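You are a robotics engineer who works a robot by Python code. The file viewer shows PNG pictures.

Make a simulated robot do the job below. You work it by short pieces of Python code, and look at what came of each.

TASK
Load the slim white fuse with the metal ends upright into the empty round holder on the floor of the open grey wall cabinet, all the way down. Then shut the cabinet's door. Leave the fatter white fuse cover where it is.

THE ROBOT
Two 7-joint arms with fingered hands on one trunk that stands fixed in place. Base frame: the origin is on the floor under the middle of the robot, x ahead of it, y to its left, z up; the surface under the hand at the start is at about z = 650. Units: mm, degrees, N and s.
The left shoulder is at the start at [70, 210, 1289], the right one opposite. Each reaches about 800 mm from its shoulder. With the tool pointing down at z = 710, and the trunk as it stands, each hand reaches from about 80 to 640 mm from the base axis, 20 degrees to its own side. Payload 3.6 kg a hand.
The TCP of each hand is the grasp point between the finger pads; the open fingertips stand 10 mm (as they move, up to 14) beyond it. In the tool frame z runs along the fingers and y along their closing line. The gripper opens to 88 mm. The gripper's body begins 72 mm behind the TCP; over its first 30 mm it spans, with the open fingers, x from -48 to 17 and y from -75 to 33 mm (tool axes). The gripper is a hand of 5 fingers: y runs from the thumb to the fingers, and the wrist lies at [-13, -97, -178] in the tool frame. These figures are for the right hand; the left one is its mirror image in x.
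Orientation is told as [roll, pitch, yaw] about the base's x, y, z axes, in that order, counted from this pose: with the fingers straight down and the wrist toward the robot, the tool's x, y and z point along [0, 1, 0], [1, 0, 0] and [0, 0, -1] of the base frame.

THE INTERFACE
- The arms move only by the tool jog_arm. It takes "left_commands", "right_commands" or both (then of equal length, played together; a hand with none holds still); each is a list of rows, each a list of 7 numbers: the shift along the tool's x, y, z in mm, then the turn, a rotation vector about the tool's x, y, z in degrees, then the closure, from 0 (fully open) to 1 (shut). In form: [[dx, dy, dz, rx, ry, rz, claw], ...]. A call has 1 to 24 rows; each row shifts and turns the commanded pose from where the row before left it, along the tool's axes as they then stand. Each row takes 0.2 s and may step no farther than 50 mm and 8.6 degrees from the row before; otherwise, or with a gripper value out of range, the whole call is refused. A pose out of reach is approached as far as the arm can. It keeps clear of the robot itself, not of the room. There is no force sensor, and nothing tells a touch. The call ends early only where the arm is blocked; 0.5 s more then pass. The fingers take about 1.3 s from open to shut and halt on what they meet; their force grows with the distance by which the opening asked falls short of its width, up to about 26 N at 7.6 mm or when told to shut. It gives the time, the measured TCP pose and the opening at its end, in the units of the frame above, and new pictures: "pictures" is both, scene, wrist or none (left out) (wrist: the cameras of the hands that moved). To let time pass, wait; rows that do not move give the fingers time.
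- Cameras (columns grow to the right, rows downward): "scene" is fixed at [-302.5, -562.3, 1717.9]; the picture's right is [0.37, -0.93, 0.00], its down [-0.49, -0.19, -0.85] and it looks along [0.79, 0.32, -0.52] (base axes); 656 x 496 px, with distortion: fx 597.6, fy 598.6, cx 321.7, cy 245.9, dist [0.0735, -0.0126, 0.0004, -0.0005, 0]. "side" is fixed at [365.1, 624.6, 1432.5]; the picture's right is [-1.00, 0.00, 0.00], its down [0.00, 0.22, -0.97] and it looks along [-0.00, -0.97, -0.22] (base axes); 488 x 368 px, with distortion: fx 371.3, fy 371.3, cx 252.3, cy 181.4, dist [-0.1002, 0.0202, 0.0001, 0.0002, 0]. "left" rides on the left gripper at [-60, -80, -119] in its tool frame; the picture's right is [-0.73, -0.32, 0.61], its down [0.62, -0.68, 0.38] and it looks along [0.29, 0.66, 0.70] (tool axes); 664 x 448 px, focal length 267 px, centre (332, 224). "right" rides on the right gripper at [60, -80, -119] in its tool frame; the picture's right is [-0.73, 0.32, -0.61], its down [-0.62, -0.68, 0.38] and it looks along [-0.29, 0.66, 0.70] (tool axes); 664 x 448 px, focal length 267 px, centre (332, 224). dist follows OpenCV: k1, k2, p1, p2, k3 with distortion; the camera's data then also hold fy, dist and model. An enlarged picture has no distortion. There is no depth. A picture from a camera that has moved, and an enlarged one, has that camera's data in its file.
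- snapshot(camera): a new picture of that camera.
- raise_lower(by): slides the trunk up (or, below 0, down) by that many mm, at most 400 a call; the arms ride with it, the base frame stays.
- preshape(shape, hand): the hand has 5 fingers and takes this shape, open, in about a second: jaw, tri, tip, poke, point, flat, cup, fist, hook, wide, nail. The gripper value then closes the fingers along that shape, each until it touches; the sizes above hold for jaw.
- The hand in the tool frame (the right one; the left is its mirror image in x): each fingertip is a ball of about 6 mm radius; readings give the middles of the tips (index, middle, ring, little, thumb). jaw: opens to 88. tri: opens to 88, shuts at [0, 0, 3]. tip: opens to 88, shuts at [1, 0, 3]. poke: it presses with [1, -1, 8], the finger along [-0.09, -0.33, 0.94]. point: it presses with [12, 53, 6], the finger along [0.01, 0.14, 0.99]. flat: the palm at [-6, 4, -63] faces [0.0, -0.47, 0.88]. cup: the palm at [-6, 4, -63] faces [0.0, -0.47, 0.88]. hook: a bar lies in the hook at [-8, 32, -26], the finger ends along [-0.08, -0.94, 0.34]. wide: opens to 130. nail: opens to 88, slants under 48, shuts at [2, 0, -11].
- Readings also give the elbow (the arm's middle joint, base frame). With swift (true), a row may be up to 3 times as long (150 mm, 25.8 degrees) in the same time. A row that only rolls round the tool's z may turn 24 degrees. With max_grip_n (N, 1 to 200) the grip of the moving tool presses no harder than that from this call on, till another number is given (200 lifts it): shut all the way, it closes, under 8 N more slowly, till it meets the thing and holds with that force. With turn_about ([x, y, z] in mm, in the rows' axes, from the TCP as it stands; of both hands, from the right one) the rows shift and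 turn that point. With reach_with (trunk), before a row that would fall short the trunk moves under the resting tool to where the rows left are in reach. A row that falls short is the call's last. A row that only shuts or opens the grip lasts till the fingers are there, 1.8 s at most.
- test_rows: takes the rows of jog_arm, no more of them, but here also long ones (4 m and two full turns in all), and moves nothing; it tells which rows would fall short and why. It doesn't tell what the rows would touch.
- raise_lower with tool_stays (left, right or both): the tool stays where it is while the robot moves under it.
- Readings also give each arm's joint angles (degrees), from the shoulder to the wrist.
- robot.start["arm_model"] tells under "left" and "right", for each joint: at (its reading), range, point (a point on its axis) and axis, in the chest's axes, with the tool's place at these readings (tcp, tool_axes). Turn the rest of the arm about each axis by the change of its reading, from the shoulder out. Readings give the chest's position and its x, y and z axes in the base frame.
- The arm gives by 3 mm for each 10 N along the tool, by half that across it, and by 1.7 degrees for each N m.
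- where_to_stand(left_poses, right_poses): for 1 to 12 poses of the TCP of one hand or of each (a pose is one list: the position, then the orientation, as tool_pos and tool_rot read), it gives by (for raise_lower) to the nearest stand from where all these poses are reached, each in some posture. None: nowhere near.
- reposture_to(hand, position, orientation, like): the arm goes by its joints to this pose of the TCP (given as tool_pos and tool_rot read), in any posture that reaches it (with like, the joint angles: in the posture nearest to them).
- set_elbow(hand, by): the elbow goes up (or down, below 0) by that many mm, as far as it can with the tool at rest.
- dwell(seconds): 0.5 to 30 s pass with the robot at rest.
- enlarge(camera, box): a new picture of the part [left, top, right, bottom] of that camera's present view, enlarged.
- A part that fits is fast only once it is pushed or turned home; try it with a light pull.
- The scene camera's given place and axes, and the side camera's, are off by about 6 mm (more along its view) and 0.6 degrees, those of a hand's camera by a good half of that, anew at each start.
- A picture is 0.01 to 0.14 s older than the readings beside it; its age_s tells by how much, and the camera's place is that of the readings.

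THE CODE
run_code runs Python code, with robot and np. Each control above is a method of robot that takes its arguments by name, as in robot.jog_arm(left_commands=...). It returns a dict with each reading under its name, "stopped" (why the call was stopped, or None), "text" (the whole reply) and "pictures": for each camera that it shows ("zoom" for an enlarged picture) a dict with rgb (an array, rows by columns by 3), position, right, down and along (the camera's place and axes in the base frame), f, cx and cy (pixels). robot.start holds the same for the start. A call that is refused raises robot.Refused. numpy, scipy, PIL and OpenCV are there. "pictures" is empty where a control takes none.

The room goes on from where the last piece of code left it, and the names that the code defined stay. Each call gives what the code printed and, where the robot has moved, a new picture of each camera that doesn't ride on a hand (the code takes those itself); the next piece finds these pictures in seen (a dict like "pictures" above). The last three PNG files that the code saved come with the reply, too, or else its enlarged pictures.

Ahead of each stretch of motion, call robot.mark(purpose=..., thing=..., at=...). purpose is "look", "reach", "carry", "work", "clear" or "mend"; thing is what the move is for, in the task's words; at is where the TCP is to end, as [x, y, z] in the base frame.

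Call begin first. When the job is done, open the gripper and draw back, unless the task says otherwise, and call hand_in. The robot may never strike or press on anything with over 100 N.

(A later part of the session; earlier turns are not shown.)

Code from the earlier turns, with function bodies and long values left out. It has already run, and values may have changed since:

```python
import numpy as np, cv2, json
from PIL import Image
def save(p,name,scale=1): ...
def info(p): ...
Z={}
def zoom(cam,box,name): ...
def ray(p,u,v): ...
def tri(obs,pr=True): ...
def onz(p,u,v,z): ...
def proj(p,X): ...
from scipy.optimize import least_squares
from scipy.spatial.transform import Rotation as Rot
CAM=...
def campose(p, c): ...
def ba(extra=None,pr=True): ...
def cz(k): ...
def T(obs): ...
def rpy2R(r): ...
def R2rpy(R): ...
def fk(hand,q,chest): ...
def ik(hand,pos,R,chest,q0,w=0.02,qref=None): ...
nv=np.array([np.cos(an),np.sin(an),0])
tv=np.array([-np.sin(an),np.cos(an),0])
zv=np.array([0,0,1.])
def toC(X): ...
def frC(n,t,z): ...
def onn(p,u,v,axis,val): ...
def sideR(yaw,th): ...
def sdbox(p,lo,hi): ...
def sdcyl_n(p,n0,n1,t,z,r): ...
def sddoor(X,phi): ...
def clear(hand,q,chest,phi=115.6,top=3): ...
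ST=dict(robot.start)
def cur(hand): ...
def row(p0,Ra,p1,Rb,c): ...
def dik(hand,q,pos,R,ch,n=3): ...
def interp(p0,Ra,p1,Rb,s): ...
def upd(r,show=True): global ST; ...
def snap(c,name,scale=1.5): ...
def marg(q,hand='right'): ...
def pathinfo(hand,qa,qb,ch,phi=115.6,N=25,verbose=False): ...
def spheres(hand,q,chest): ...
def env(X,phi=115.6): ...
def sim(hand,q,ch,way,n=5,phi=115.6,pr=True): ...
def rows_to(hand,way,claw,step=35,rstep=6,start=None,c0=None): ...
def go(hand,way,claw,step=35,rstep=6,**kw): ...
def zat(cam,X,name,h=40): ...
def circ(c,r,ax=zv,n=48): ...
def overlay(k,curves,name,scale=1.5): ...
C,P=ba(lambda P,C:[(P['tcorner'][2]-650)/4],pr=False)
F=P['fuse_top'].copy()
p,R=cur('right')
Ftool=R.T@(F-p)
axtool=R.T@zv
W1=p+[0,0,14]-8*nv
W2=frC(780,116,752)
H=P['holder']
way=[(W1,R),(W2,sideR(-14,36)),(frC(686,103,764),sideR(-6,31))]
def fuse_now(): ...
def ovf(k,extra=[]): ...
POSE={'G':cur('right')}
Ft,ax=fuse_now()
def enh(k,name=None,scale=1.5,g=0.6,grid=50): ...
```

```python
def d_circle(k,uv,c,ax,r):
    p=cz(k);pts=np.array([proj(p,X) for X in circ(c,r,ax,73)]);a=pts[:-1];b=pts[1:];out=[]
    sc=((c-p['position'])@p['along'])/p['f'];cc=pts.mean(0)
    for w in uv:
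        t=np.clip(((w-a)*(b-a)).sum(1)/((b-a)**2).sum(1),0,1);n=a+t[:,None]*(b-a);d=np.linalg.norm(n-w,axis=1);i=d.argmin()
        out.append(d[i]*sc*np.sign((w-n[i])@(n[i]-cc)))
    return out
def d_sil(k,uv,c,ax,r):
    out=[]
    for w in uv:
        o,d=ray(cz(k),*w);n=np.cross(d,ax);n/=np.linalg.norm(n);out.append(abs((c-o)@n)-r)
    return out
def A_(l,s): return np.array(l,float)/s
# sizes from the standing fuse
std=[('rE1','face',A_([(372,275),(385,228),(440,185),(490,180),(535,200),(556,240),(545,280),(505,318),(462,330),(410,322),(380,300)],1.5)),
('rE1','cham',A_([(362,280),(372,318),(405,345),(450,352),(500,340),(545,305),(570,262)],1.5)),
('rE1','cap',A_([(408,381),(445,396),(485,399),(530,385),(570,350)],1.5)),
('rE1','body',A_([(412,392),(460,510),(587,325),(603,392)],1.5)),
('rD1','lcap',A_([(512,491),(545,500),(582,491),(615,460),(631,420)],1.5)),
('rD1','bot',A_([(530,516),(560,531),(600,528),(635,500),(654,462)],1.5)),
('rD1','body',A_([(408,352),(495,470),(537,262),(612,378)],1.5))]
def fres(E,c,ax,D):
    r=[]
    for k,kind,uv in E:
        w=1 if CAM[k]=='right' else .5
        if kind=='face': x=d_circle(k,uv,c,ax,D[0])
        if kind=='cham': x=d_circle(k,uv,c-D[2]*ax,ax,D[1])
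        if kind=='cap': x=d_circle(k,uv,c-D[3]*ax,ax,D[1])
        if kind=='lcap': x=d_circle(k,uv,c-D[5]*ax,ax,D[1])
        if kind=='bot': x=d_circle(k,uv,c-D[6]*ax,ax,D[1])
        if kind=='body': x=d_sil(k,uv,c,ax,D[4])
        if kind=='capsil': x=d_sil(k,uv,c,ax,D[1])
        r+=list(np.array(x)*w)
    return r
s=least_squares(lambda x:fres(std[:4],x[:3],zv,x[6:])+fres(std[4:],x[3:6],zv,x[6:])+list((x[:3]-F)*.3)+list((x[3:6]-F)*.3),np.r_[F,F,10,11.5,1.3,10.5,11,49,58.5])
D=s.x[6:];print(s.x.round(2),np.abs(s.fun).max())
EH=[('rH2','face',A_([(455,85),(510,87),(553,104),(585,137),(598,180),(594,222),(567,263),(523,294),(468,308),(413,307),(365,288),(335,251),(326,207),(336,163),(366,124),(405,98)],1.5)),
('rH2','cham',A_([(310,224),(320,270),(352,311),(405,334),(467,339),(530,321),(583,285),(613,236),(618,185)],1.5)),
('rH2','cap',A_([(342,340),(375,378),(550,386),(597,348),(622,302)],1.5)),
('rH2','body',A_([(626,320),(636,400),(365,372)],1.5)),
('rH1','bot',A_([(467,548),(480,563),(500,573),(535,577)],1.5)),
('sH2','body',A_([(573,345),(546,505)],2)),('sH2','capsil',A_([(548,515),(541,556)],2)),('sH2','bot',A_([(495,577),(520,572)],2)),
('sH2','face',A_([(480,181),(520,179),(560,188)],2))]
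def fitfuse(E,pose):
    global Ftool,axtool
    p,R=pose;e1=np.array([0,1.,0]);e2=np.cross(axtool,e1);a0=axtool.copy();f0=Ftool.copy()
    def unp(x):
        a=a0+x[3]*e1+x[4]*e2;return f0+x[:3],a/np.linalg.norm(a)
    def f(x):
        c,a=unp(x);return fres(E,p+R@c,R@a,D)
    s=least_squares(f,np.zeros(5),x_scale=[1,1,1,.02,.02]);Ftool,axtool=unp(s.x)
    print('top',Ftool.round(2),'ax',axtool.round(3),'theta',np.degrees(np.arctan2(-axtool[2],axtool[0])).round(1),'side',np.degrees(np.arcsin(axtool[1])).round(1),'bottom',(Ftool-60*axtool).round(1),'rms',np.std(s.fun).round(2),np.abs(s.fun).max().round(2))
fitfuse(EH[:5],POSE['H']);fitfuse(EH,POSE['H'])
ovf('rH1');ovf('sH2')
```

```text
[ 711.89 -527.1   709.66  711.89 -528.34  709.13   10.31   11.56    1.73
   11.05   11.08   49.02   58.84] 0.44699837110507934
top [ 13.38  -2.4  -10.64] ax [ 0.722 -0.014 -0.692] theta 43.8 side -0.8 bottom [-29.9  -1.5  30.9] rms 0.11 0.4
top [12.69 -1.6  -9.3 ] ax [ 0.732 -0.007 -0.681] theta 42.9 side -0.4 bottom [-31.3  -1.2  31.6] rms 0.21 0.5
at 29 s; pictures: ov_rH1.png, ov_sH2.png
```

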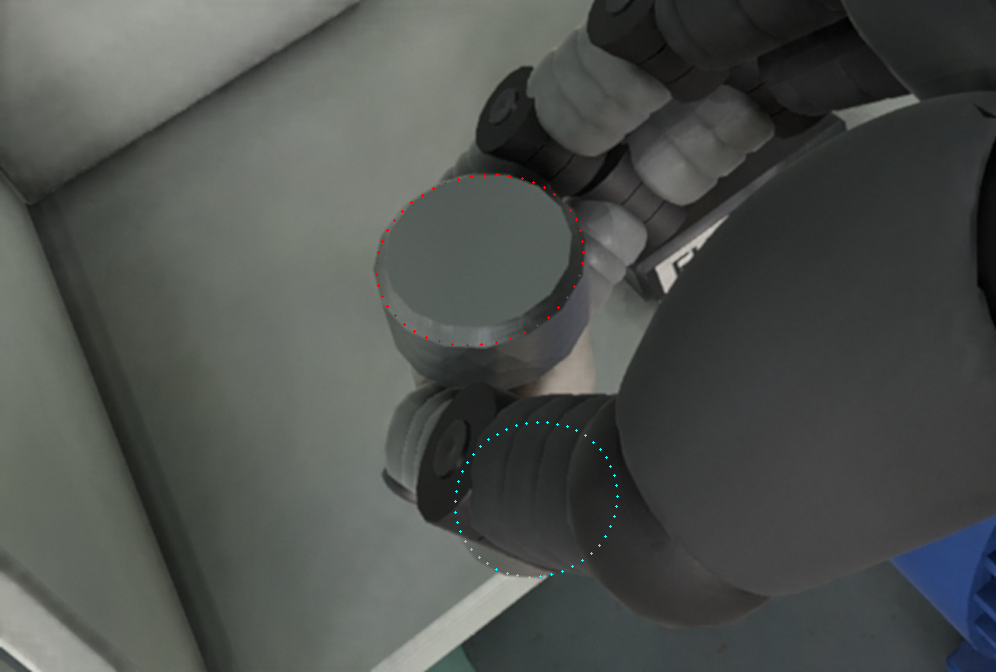

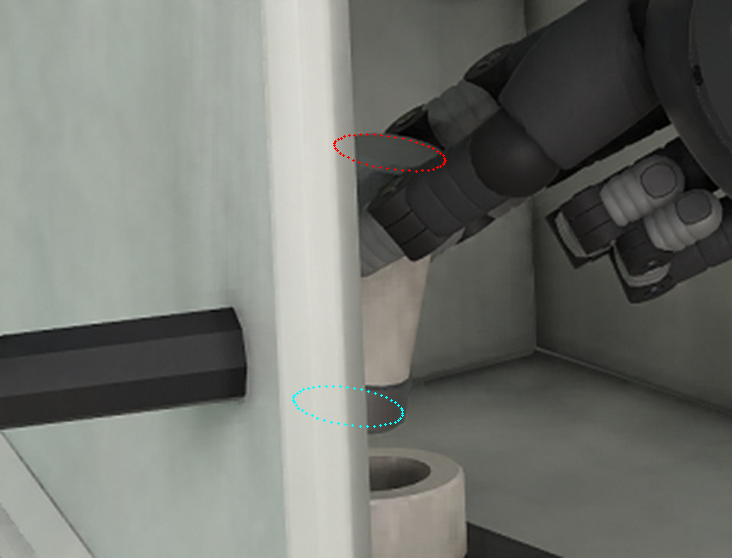

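```python
H=P['holder'].copy()
hc=[(circ(H,13.5),(255,0,0)),(circ(H,22),(0,255,0)),(circ(H-[0,0,23],22),(0,255,255)),(circ(H-[0,0,23],13.5),(255,255,0))]
overlay('rA1',hc,'o1.png');overlay('z1',hc,'o2.png');overlay('r1',hc,'o3.png')
def uprightR(yaw):
    R=sideR(yaw,np.degrees(np.arctan2(-axtool[2],axtool[0])));a=R@axtool;v=np.cross(a,zv)
    return Rot.from_rotvec(v).as_matrix()@R
qc=np.array(ST['right_joint angles']);ch=np.array(ST['chest position'])
for yaw in(-22,-32):
    Ri=uprightR(yaw);pi_=H+[0,0,60]-Ri@Ftool
    print(yaw,pi_);sim('right',qc,ch,[(pi_+[0,0,25]-20*nv,Ri),(pi_+[0,0,8],Ri),(pi_-[0,0,24],Ri)],2)
```

```text
-22 [ 590.98231137 -566.38616576 1093.95525579]
[ 741.   60. 1139.] [ 17  16  12 100 -29 -74 108] 0 elb [ 340.  -83. 1119.] [(72, 'holder', 'finger'), (72, 'lwall', 'finger')]
[ 798.   15. 1119.] [ 25  20  15  83 -30 -73 109] 0 elb [ 382.  -74. 1146.] [(51, 'holder', 'finger'), (86, 'lwall', 'cam')]
[ 808.   15. 1110.] [ 27  21  14  79 -30 -71 110] 0 elb [ 387.  -72. 1150.] [(43, 'holder', 'finger'), (79, 'floor', 'finger')]
[ 818.   15. 1102.] [ 28  21  14  75 -31 -69 111] 0 elb [ 392.  -69. 1155.] [(34, 'holder', 'finger'), (70, 'floor', 'finger')]
[ 818.   15. 1086.] [ 27  21  14  73 -31 -66 113] 0 elb [ 390.  -70. 1152.] [(19, 'holder', 'finger'), (54, 'floor', 'finger')]
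[ 818.   15. 1070.] [ 27  20  14  70 -32 -64 115] 0 elb [ 388.  -70. 1151.] [(5, 'holder', 'finger'), (38, 'floor', 'finger')]
-32 [ 590.89736752 -565.9845987  1093.95525579]
[ 740.   60. 1139.] [ 19  14  12  98 -34 -77 111] 0 elb [ 340.  -67. 1120.] [(69, 'lwall', 'finger'), (70, 'door', 'finger')]
[ 798.   15. 1119.] [ 30  17  14  77 -40 -78 116] 0 elb [ 387.  -45. 1154.] [(52, 'holder', 'finger'), (72, 'lwall', 'cam')]
[ 808.   15. 1110.] [ 32  17  14  73 -40 -76 118] 0 elb [ 393.  -43. 1159.] [(43, 'holder', 'finger'), (71, 'lwall', 'cam')]
[ 818.   15. 1102.] [ 33  18  14  69 -40 -74 120] 0 elb [ 399.  -42. 1165.] [(35, 'holder', 'finger'), (70, 'floor', 'finger')]
[ 818.   15. 1086.] [ 33  18  14  66 -41 -72 122] 0 elb [ 397.  -42. 1163.] [(20, 'holder', 'finger'), (54, 'floor', 'finger')]
[ 818.   15. 1070.] [ 32  18  13  64 -42 -70 124] 0 elb [ 395.  -43. 1162.] [(6, 'holder', 'finger'), (38, 'floor', 'finger')]
at 29 s; pictures: o1.png, o2.png, o3.png
```

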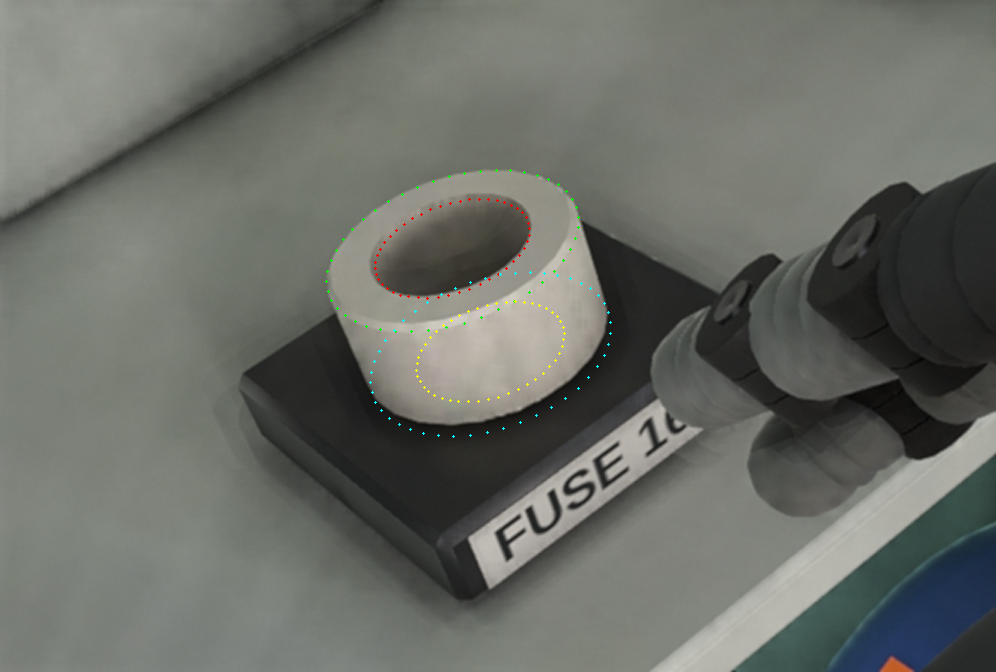

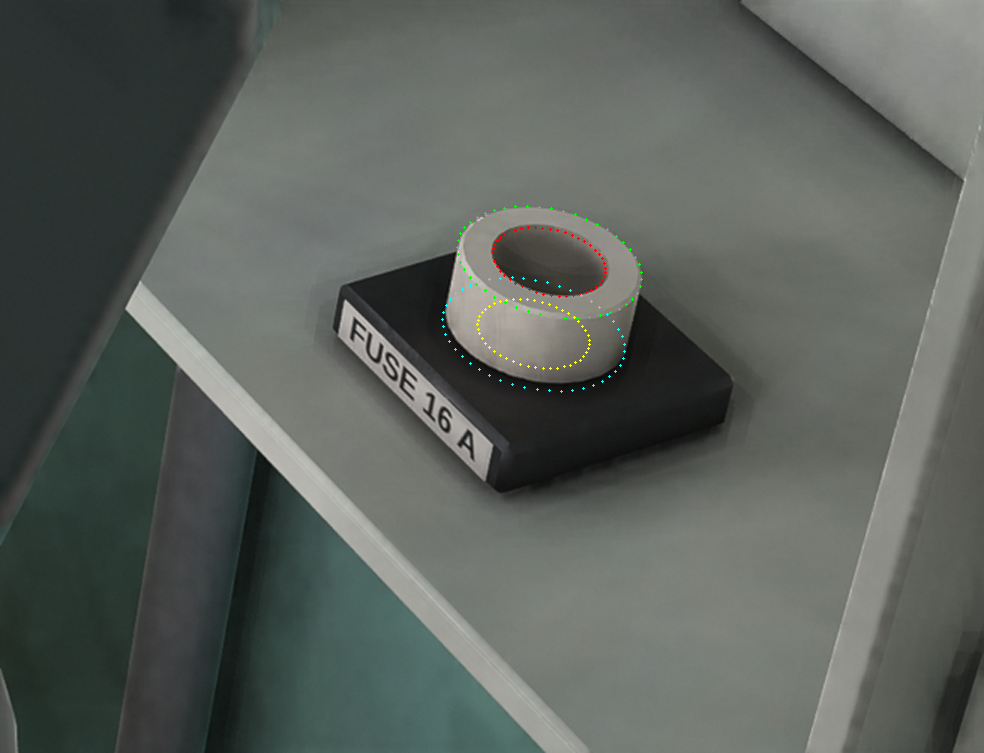

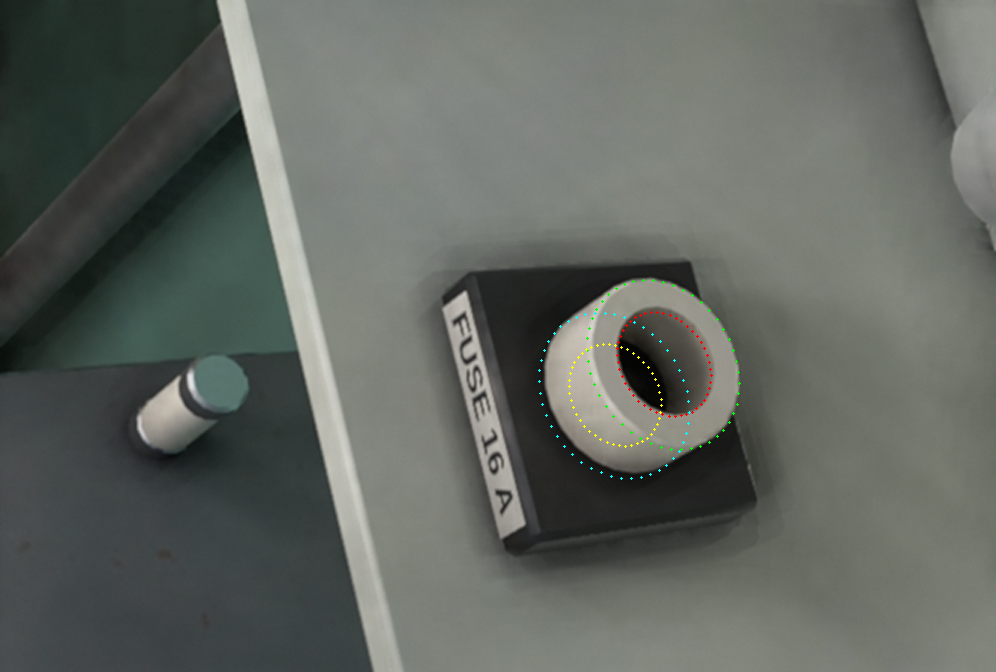

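```python
Ri=uprightR(-28);pi_=H+[0,0,60]-Ri@Ftool
p,R=cur('right')
way=[(pi_+[0,0,28]-18*nv+6*tv,Ri),(pi_+[0,0,8],Ri)]
print(robot.test_rows(right_commands=rows_to('right',way,1.0,[25,10],5))['text'])
r=go('right',way,1.0,step=[25,10],rstep=5)
print(np.array(ST['right_tool_pos'])-way[-1][0],ST['right_fingertips'])
POSE['I']=cur('right');Ft,ax=fuse_now();print(Ft,ax,Ft-60*ax)
zat('right',Ft-35*ax,'rI1',62);zat('scene',H+[0,0,15],'cI1',41);zat('side',H+[0,0,20],'sI1',20)
hc=[(circ(H,13.7),(255,255,0)),(circ(H,22),(0,255,0))]
for k in('rI1','cI1','sI1'): ovf(k,hc)
```

```text
every row is in reach
right fingertips at the last pose, as now bent (base frame): [[593.0, -581.0, 1107.0], [582.0, -576.0, 1096.0], [544.0, -537.0, 1125.0], [537.0, -532.0, 1121.0], [601.0, -553.0, 1102.0]]
t 30.8 stopped None chest [3.8, -2.7, 1392.2]
  right [589.5, -567.4, 1104.9] [ 818.1   12.8 1104.9] [47.2, 0.3, -118.0] w 14.1 q [31.7, 14.7, 19.9, 73.3, -41.4, -69.3, 111.9] elbowC [ 381.  -37. 1154.]
  left [411.3, -32.6, 1550.1] [ 314.8  266.7 1550.1] [0.1, 0.2, 0.0] w 87.9 q [159.4, 11.1, -109.3, 87.7, -57.4, 80.8, -111.7] elbowC [ -41.  303. 1673.]
[-1.42291918 -1.25304331  2.94474421] [[8.1, 12.0, 4.2], [-7.3, 13.4, 3.1], [-22.3, -4.4, -54.7], [-31.1, -5.2, -58.9], [0.2, -15.7, 2.4]]
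[ 591.8011882  -566.90912144 1120.53820042] [-6.84433976e-04  2.80575822e-03  9.99995830e-01] [ 591.84225423 -567.07746693 1060.53845064]
rI1 (448, 664, 3) {'position': array([ 585.7, -475.7, 1228.6]), 'right': array([-0.9799,  0.1549, -0.1252]), 'down': array([ 0.1974,  0.6703, -0.7153]), 'along': array([-0.0269, -0.7257, -0.6874]), 'f': 964.6, 'cx': 342.8, 'cy': -46.7, 'age_s': 0.049}
cI1 (502, 656, 3) {'position': array([-302.5, -562.3, 1717.9]), 'right': array([ 0.3697, -0.9292,  0.    ]), 'down': array([-0.4852, -0.193 , -0.8528]), 'along': array([ 0.7924,  0.3153, -0.5222]), 'f': 3666.2, 'cx': -868.0, 'cy': -132.8, 'age_s': 0.079}
sI1 (372, 488, 3) {'position': array([ 365.1,  624.6, 1432.5]), 'right': array([-1.    ,  0.0031,  0.    ]), 'down': array([ 7.000e-04,  2.231e-01, -9.748e-01]), 'along': array([-0.003 , -0.9748, -0.2231]), 'f': 3373.0, 'cx': 863.5, 'cy': -57.5, 'age_s': 0.099}
at 31 s; pictures: scene, side, ov_rI1.png, ov_cI1.png, ov_sI1.png
```

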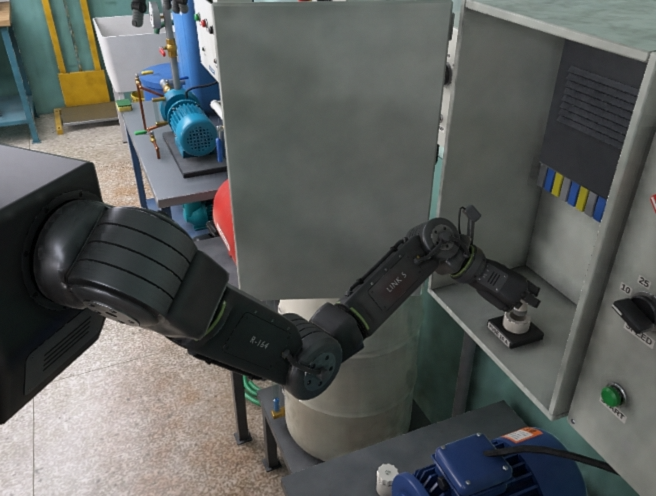

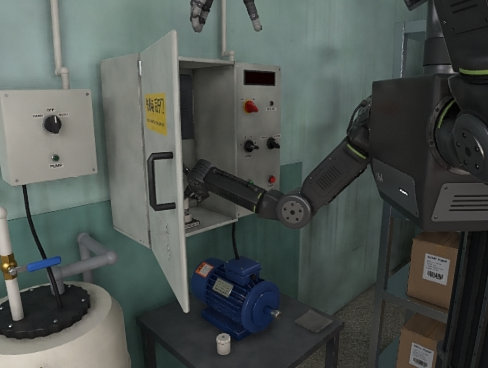

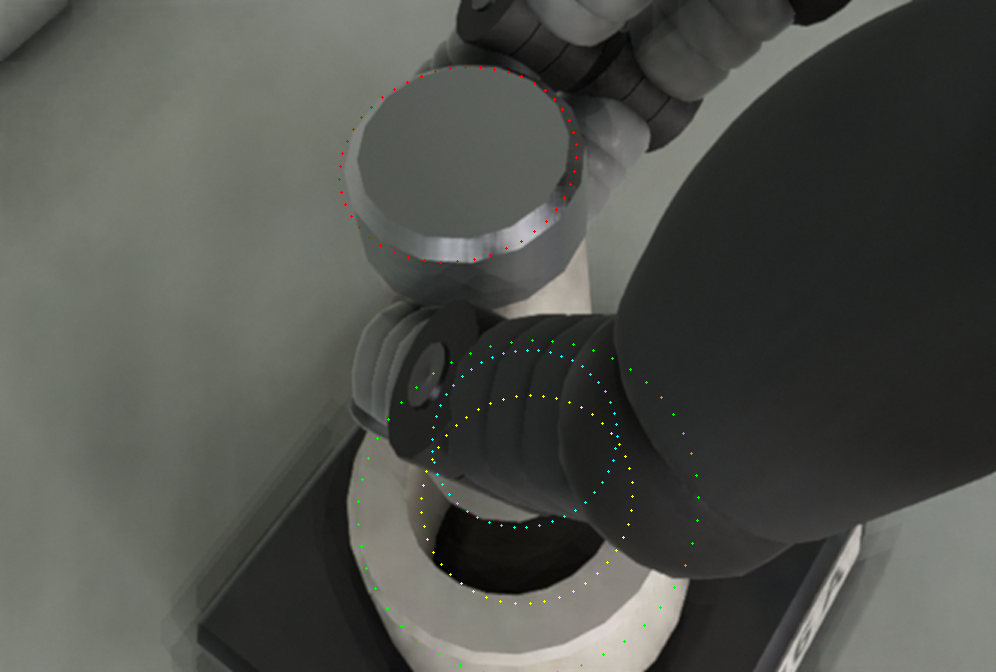

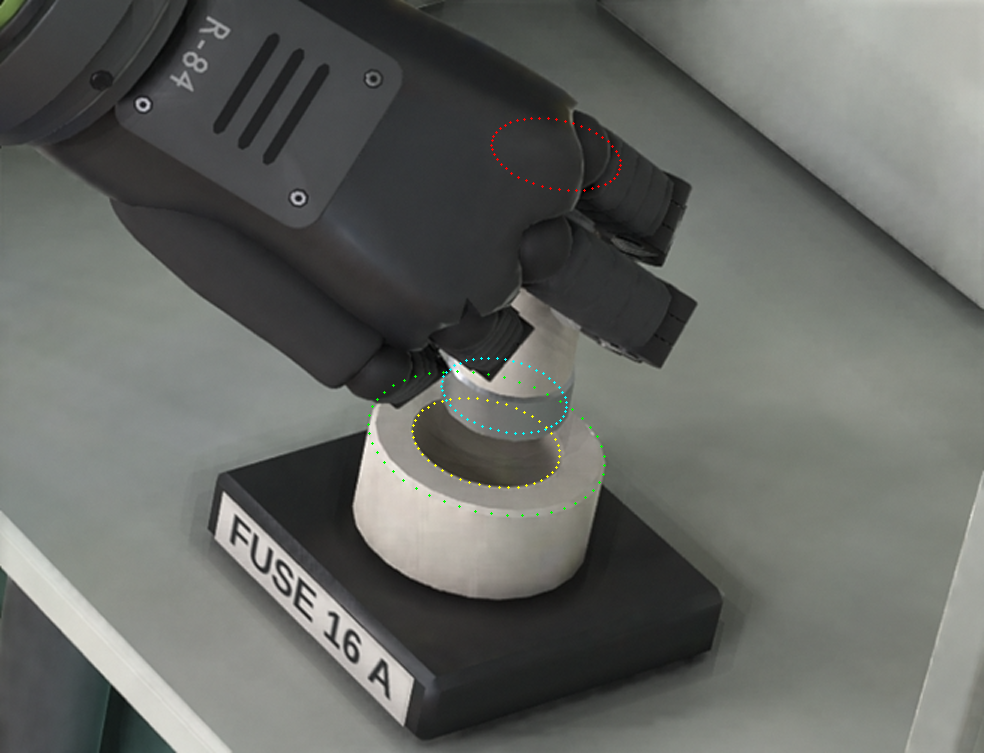

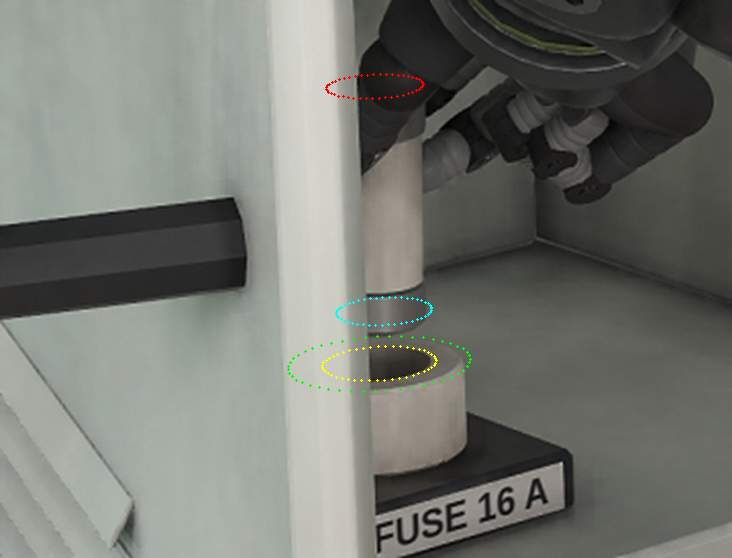

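```python
zat('right',H+[0,0,2],'rI2',42);enh('rI2',g=.55)
def crop(k,box,name,s):
    a=Z[k]['rgb'][box[1]:box[3],box[0]:box[2]].astype(float);lo,hi=np.percentile(a,0.5),np.percentile(a,99.5)
    a=(np.clip((a-lo)/(hi-lo),0,1)**.8*255).astype(np.uint8);Image.fromarray(cv2.resize(a,None,fx=s,fy=s,interpolation=cv2.INTER_CUBIC)).save(name)
crop('cI1',[220,180,440,380],'cc.png',4);crop('sI1',[220,60,340,330],'ss.png',3)
```

```text
rI2 (448, 664, 3) {'position': array([ 585.7, -475.7, 1228.6]), 'right': array([-0.9799,  0.1549, -0.1252]), 'down': array([ 0.1974,  0.6703, -0.7153]), 'along': array([-0.0269, -0.7257, -0.6874]), 'f': 1419.9, 'cx': 324.0, 'cy': -317.8, 'age_s': 0.049}
at 31 s; pictures: rI2.png, cc.png, ss.png
```

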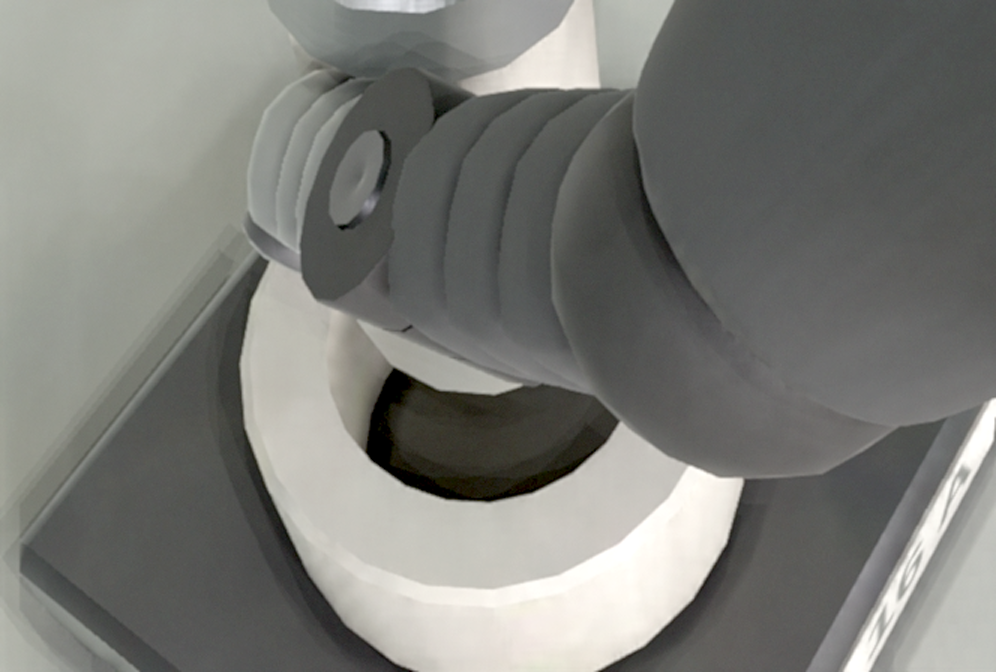

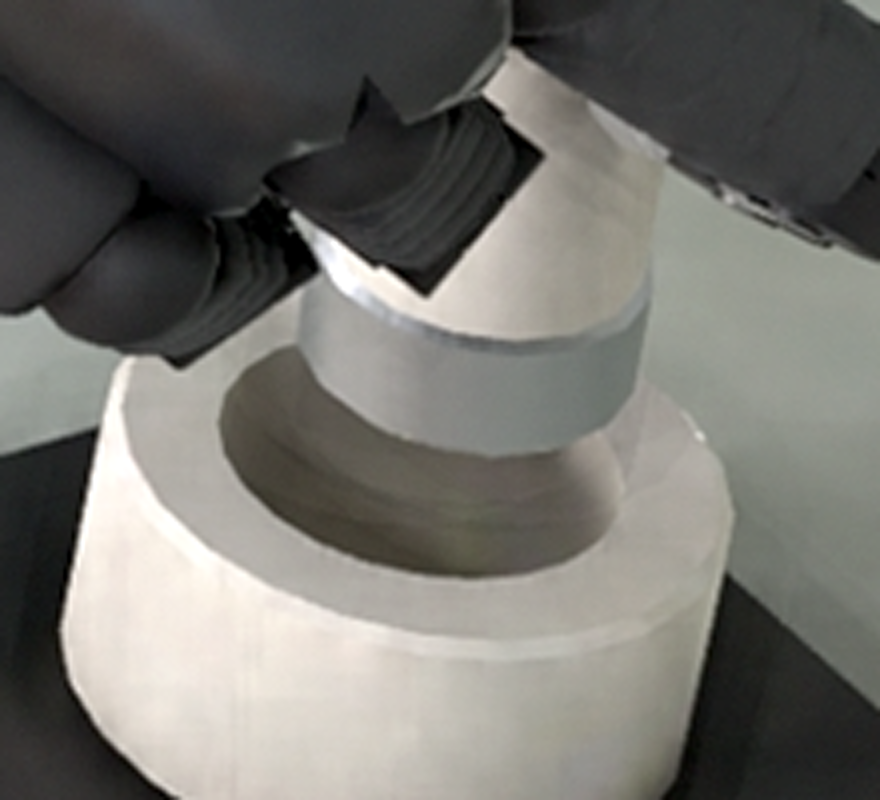

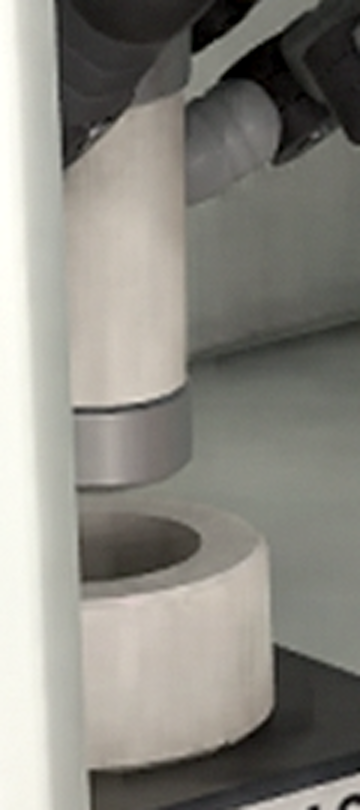

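```python
cc=lambda l:A_(l,4)+[220,180]; ss=lambda l:A_(l,3)+[220,60]
bore={'rI2':A_([(330,335),(329,385),(343,424),(368,459),(402,484),(443,499),(487,501),(531,492),(572,472),(601,445),(618,424)],1.5),
 'cI1':cc([(245,368),(221,410),(228,460),(270,510),(340,553),(420,574),(490,576),(560,562),(606,532),(623,490)]),
 'sI1':ss([(85,512),(140,513),(185,523),(201,540),(185,560),(140,575),(85,582)])}
EI=[('rI2','bot',A_([(360,328),(393,367),(440,390),(492,395),(522,386)],1.5)),
 ('rI2','body',A_([(594,10),(599,80),(295,47)],1.5)),
 ('rI2','cap',A_([(270,10),(310,55),(350,72),(460,79),(520,58),(560,24)],1.5)),
 ('rI1','face',A_([(358,155),(368,118),(395,87),(430,70),(470,66),(510,72),(545,92),(567,125),(567,165),(547,203),(510,228),(467,238),(420,235),(385,212),(365,187)],1.5)),
 ('rI1','cham',A_([(343,172),(352,212),(378,245),(420,262),(467,263),(515,249),(556,220),(582,178)],1.5)),
 ('cI1','bot',cc([(300,352),(335,395),(400,438),(480,456),(550,452),(605,428),(632,393)])),
 ('cI1','capsil',cc([(302,300),(651,290),(640,365)])),
 ('cI1','body',cc([(666,170),(654,250)])),
 ('sI1','body',ss([(184,110),(186,220),(187,370)])),
 ('sI1','capsil',ss([(191,400),(191,450),(190,70)])),
 ('sI1','bot',ss([(82,489),(125,486),(165,475),(186,461)]))]
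Ft,ax=fuse_now()
def f(x):
    c=Ft+x[:3];a=np.array([x[3],x[4],1]);a/=np.linalg.norm(a);rb=x[5];r=[]
    for i,cam in enumerate(('right','scene','side')):
        o=x[6+3*i:9+3*i]
        r+=[v*(1 if cam=='right' else 2) for v in fres([e for e in EI if CAM[e[0]]==cam],c+o,a,D)]
        for k in bore:
            if CAM[k]==cam: r+=d_circle(k,bore[k],H+o,zv,rb)
        r+=list(o*.08)
    return np.array(r)
s=least_squares(f,np.r_[0,0,0,0,0,13.7,np.zeros(9)]);x=s.x
c=Ft+x[:3];a=np.array([x[3],x[4],1]);a/=np.linalg.norm(a)
print('bore r',x[5].round(2),'tilt',np.degrees(x[3:5]).round(2),'bottom - bore top',(c-60*a-H).round(2),'top',(c-H).round(2),'rms',s.fun.std().round(2),x[6:].round(1))
relB=c-60*a-H;axI=a
```

```text
bore r 14.05 tilt [-2.13  1.25] bottom - bore top [-1.32 -1.62  9.76] top [-3.55 -0.31 69.71] rms 0.16 [ 1.4 -1.2  1.1 -0.1 -0.3  0.5  1.5  0.6  0.2]
at 31 s; pictures: none, as the robot has not moved
```

```python
p,R=cur('right')
Ftool=R.T@(H+relB+60*axI-p+x[6:9]*0);axtool=R.T@axI
bot=H+relB
dR=Rot.from_rotvec(np.cross(axI,zv)).as_matrix();Rn=dR@R
def pose_for(h): return H+[0,0,h]+dR@(p-bot)
way=[(pose_for(6),Rn),(pose_for(-7),Rn)]
print([np.round(w[0]-p,1) for w in way])
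r=go('right',way,1.0,step=[3,4.5])
print(np.array(ST['right_tool_pos'])-way[-1][0],ST['right_fingertips'])
Ft,ax=fuse_now();print(Ft-H,ax)
zat('right',Ft-35*ax,'rJ1',62);zat('scene',H+[0,0,15],'cJ1',41);zat('side',H+[0,0,20],'sJ1',20)
for k in('rJ1','cJ1','sJ1'): ovf(k)
```

```text
[array([ 3. ,  0.6, -3.7]), array([  3. ,   0.6, -16.7])]
t 32.4 stopped None chest [3.5, -2.5, 1392.2]
  right [595.7, -566.7, 1086.8] [ 822.    17.6 1086.8] [45.4, 0.5, -118.0] w 14.1 q [33.3, 14.9, 19.6, 68.4, -41.9, -68.3, 113.0] elbowC [ 392.  -33. 1161.]
  left [411.5, -31.8, 1548.1] [ 314.4  267.4 1548.1] [0.1, 0.2, 0.0] w 87.9 q [159.4, 11.1, -109.3, 87.7, -57.4, 80.8, -111.7] elbowC [ -41.  303. 1673.]
[ 3.18336515  0.07778556 -1.38072083] [[8.1, 12.0, 4.2], [-7.3, 13.4, 3.1], [-22.3, -4.4, -54.7], [-31.1, -5.2, -58.9], [0.2, -15.7, 2.4]]
[ 3.02346802  0.13533145 51.62193697] [-0.01104374  0.00396238  0.99993117]
rJ1 (448, 664, 3) {'position': array([ 594.2, -477.2, 1214.3]), 'right': array([-0.9832,  0.1582, -0.0912]), 'down': array([ 0.1757,  0.6843, -0.7076]), 'along': array([-0.0495, -0.7117, -0.7007]), 'f': 964.6, 'cx': 346.4, 'cy': -57.5, 'age_s': 0.043}
cJ1 (502, 656, 3) {'position': array([-302.5, -562.3, 1717.9]), 'right': array([ 0.3697, -0.9292,  0.    ]), 'down': array([-0.4852, -0.193 , -0.8528]), 'along': array([ 0.7924,  0.3153, -0.5222]), 'f': 3666.2, 'cx': -868.0, 'cy': -132.8, 'age_s': 0.073}
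sJ1 (372, 488, 3) {'position': array([ 365.1,  624.6, 1432.5]), 'right': array([-1.    ,  0.0031,  0.    ]), 'down': array([ 7.000e-04,  2.231e-01, -9.748e-01]), 'along': array([-0.003 , -0.9748, -0.2231]), 'f': 3373.0, 'cx': 863.5, 'cy': -57.5, 'age_s': 0.093}
at 32 s; pictures: scene, side, ov_rJ1.png, ov_cJ1.png, ov_sJ1.png
```

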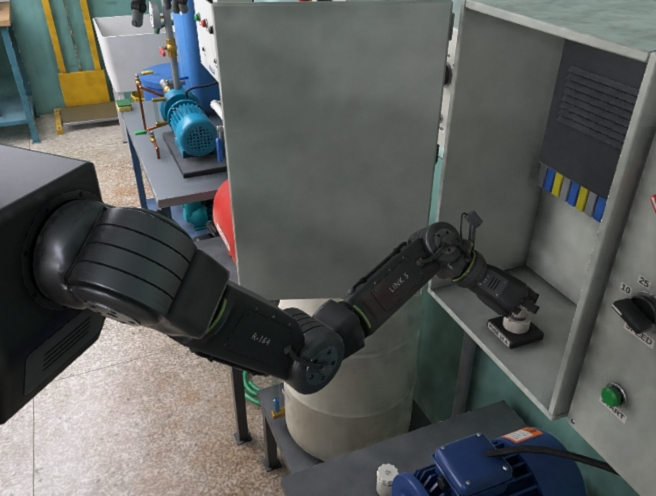

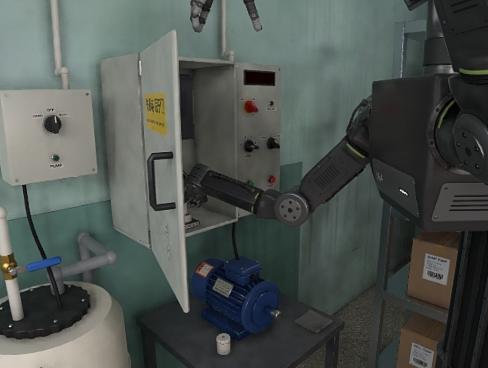

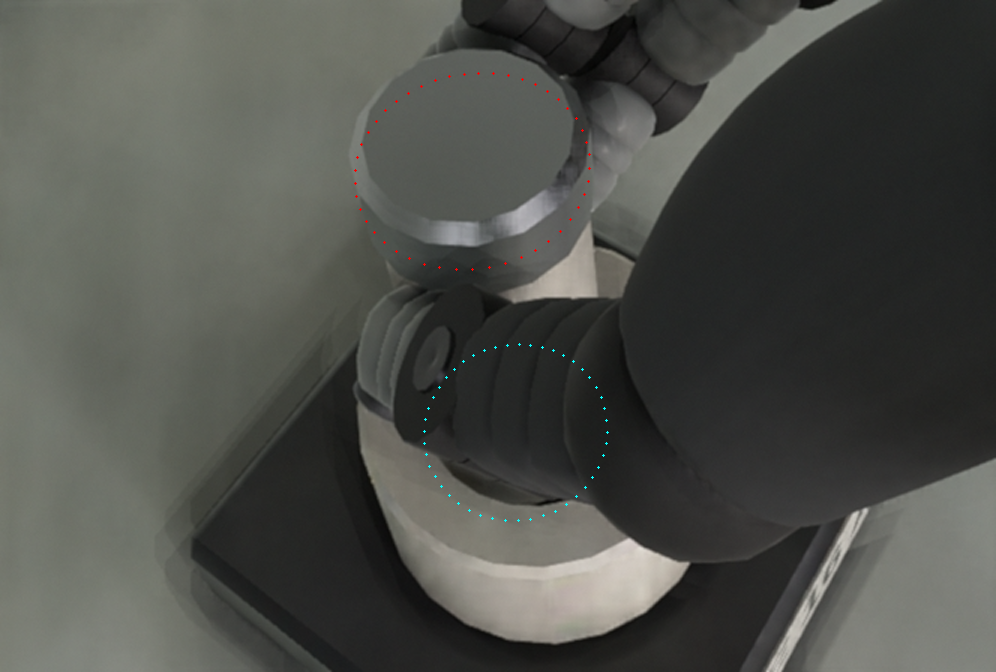

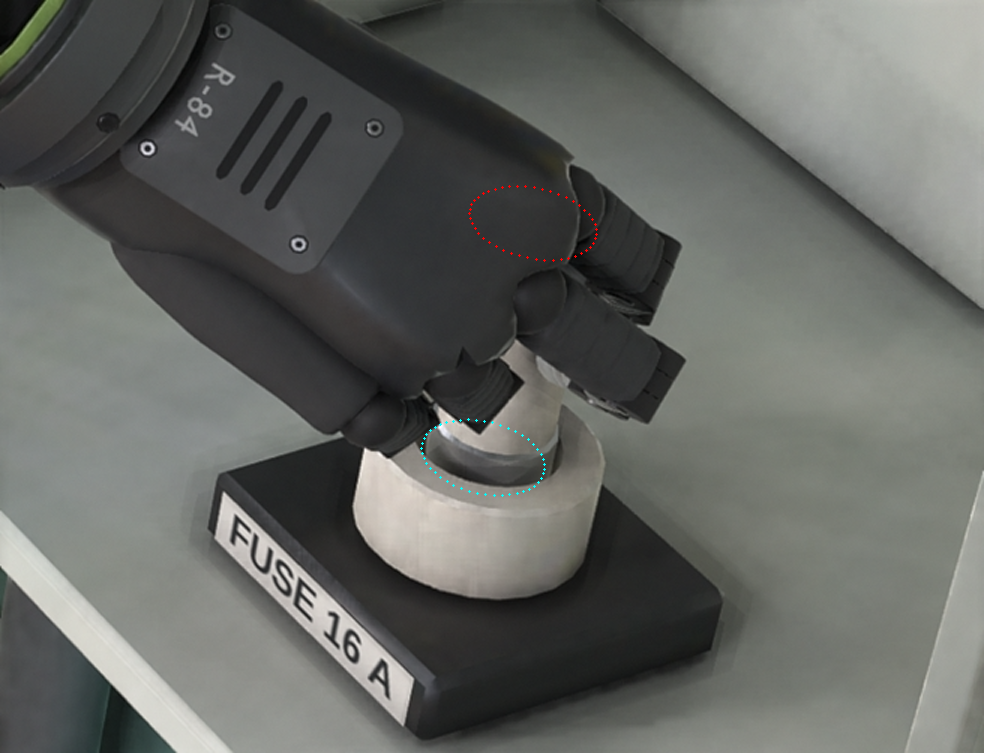

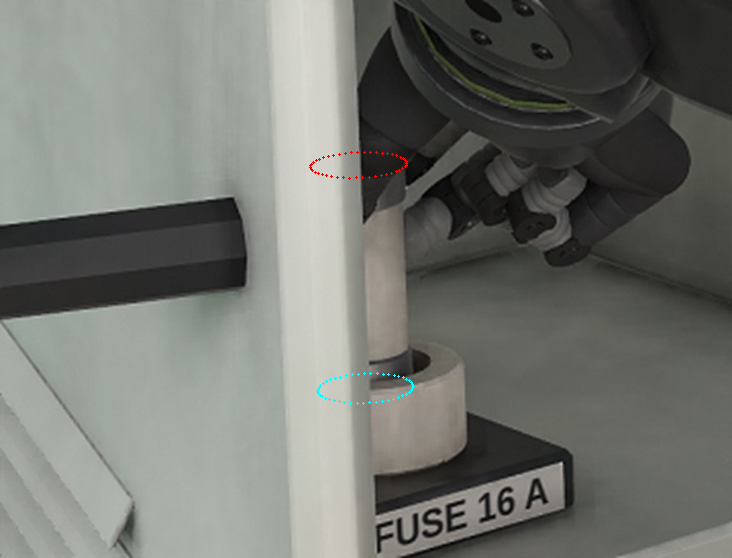

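```python
p,R=cur('right');pJ=p.copy()
way=[(p+[-2.2,0.6,-4],R),(p+[-2.2,0.6,-17],R)]
r=go('right',way,1.0,step=[5,3.5])
print(np.array(ST['right_tool_pos'])-pJ,ST['right_fingertips'])
Ft,ax=fuse_now();print(Ft-H,ax)
zat('right',Ft-35*ax,'rK1',62);zat('scene',H+[0,0,15],'cK1',41);zat('side',H+[0,0,20],'sK1',20)
for k in('rK1','cK1','sK1'): ovf(k)
```

```text
t 33.9 stopped None chest [2.4, -1.3, 1392.2]
  right [591.9, -565.3, 1072.4] [ 818.3   16.  1072.4] [45.4, 0.5, -118.0] w 14.1 q [32.1, 14.5, 19.7, 67.2, -42.6, -66.6, 114.9] elbowC [ 385.  -35. 1157.]
  left [411.0, -31.3, 1548.3] [ 313.7  267.4 1548.3] [0.1, 0.2, 0.0] w 87.9 q [159.3, 11.1, -109.3, 87.6, -57.4, 80.8, -111.7] elbowC [ -36.  304. 1674.]
[ -3.8   1.4 -14.4] [[8.1, 12.0, 4.2], [-7.3, 13.4, 3.1], [-22.3, -4.4, -54.7], [-31.1, -5.2, -58.9], [2.0, -15.3, 2.8]]
[-0.77653198  1.53533145 37.22193697] [-0.01104374  0.00396238  0.99993117]
rK1 (448, 664, 3) {'position': array([ 589.8, -473.9, 1197.6]), 'right': array([-0.9831,  0.1568, -0.0941]), 'down': array([ 0.1768,  0.6839, -0.7078]), 'along': array([-0.0467, -0.7125, -0.7001]), 'f': 964.6, 'cx': 350.0, 'cy': -39.4, 'age_s': 0.054}
cK1 (502, 656, 3) {'position': array([-302.5, -562.3, 1717.9]), 'right': array([ 0.3697, -0.9292,  0.    ]), 'down': array([-0.4852, -0.193 , -0.8528]), 'along': array([ 0.7924,  0.3153, -0.5222]), 'f': 3666.2, 'cx': -868.0, 'cy': -132.8, 'age_s': 0.084}
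sK1 (372, 488, 3) {'position': array([ 365.1,  624.6, 1432.5]), 'right': array([-1.    ,  0.0031,  0.    ]), 'down': array([ 7.000e-04,  2.231e-01, -9.748e-01]), 'along': array([-0.003 , -0.9748, -0.2231]), 'f': 3373.0, 'cx': 863.5, 'cy': -57.5, 'age_s': 0.104}
at 34 s; pictures: scene, side, ov_rK1.png, ov_cK1.png, ov_sK1.png
```

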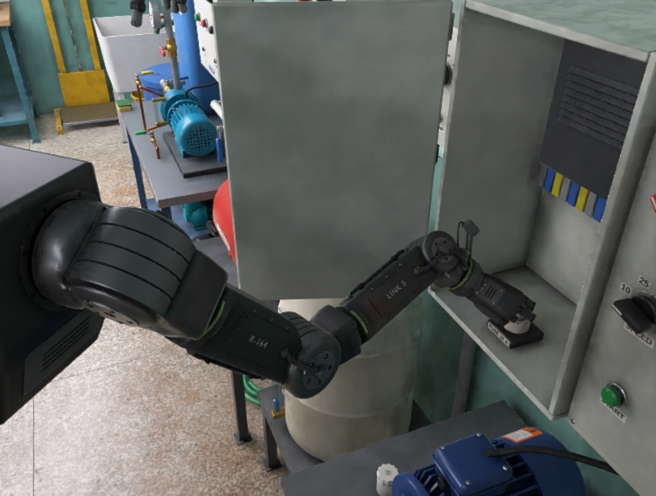

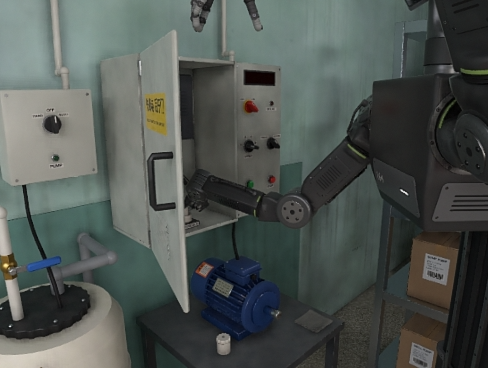

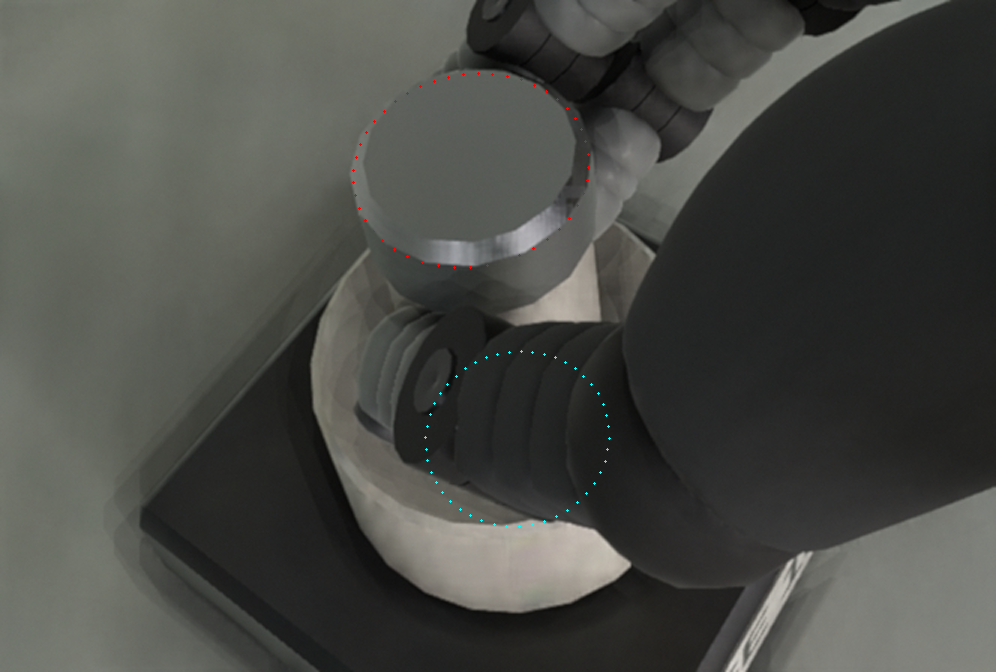

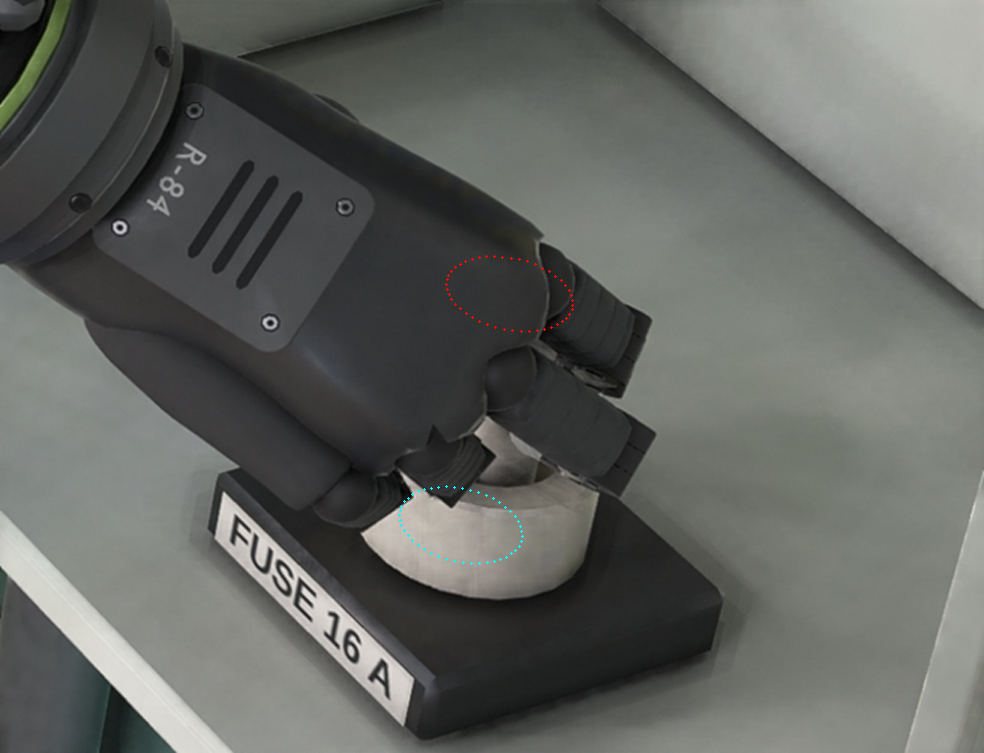

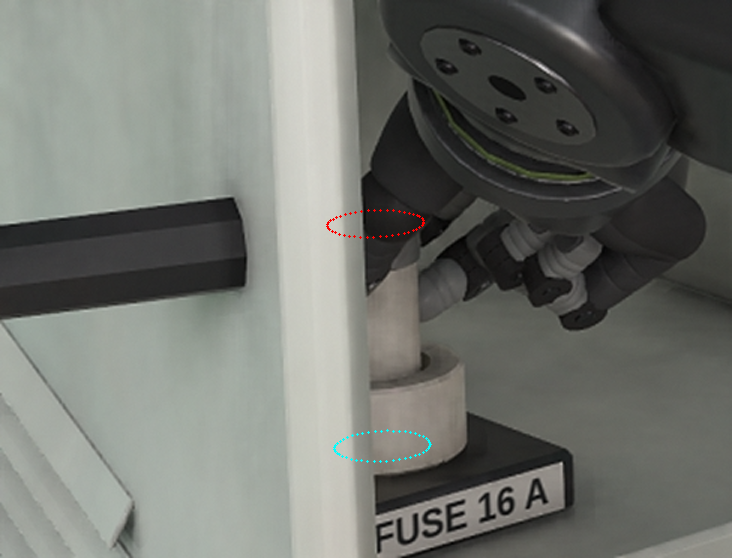

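```python
robot.mark(purpose='work',thing='slim white fuse, pressed home in the holder',at=[float(v) for v in cur('right')[0]-[0,0,3]])
p,R=cur('right');pK=p.copy()
r=go('right',[(p+[0,0,-3.5],R)],1.0,step=1.8)
print(np.array(ST['right_tool_pos'])-pK,ST['right_fingertips'])
zat('side',H+[0,0,20],'sL1',20);zat('right',Ft-35*ax,'rL1',62)
a=np.hstack([Z[k]['rgb'][120:330,220:340] for k in('sJ1','sK1','sL1')]).astype(float)
Image.fromarray(cv2.resize((np.clip(a/170,0,1)**.8*255).astype(np.uint8),None,fx=3,fy=3,interpolation=cv2.INTER_CUBIC)).save('cmp.png')
```

```text
t 34.7 stopped None chest [0.1, 0.3, 1391.5]
  right [592.9, -565.3, 1070.9] [ 819.    16.7 1070.9] [45.4, 0.5, -118.0] w 14.2 q [32.3, 14.5, 19.8, 66.7, -42.7, -66.3, 115.1] elbowC [ 388.  -34. 1158.]
  left [409.5, -31.2, 1549.1] [ 312.6  266.4 1549.1] [0.1, 0.2, 0.0] w 87.9 q [159.3, 11.1, -109.4, 87.6, -57.5, 80.7, -111.7] elbowC [ -36.  304. 1674.]
[ 1.   0.  -1.5] [[8.1, 12.0, 4.2], [-7.6, 13.1, 3.3], [-22.3, -4.4, -54.7], [-31.1, -5.2, -58.9], [0.8, -14.3, 1.7]]
sL1 (372, 488, 3) {'position': array([ 365.1,  624.6, 1432.5]), 'right': array([-1.    ,  0.0031,  0.    ]), 'down': array([ 7.000e-04,  2.231e-01, -9.748e-01]), 'along': array([-0.003 , -0.9748, -0.2231]), 'f': 3373.0, 'cx': 863.5, 'cy': -57.5, 'age_s': 0.051}
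rL1 (448, 664, 3) {'position': array([ 590.2, -475.8, 1198.1]), 'right': array([-0.9828,  0.1584, -0.0942]), 'down': array([ 0.1781,  0.6842, -0.7072]), 'along': array([-0.0476, -0.7118, -0.7007]), 'f': 964.6, 'cx': 346.4, 'cy': -50.3, 'age_s': 0.035}
at 35 s; pictures: scene, side, sL1.png, rL1.png, cmp.png
```

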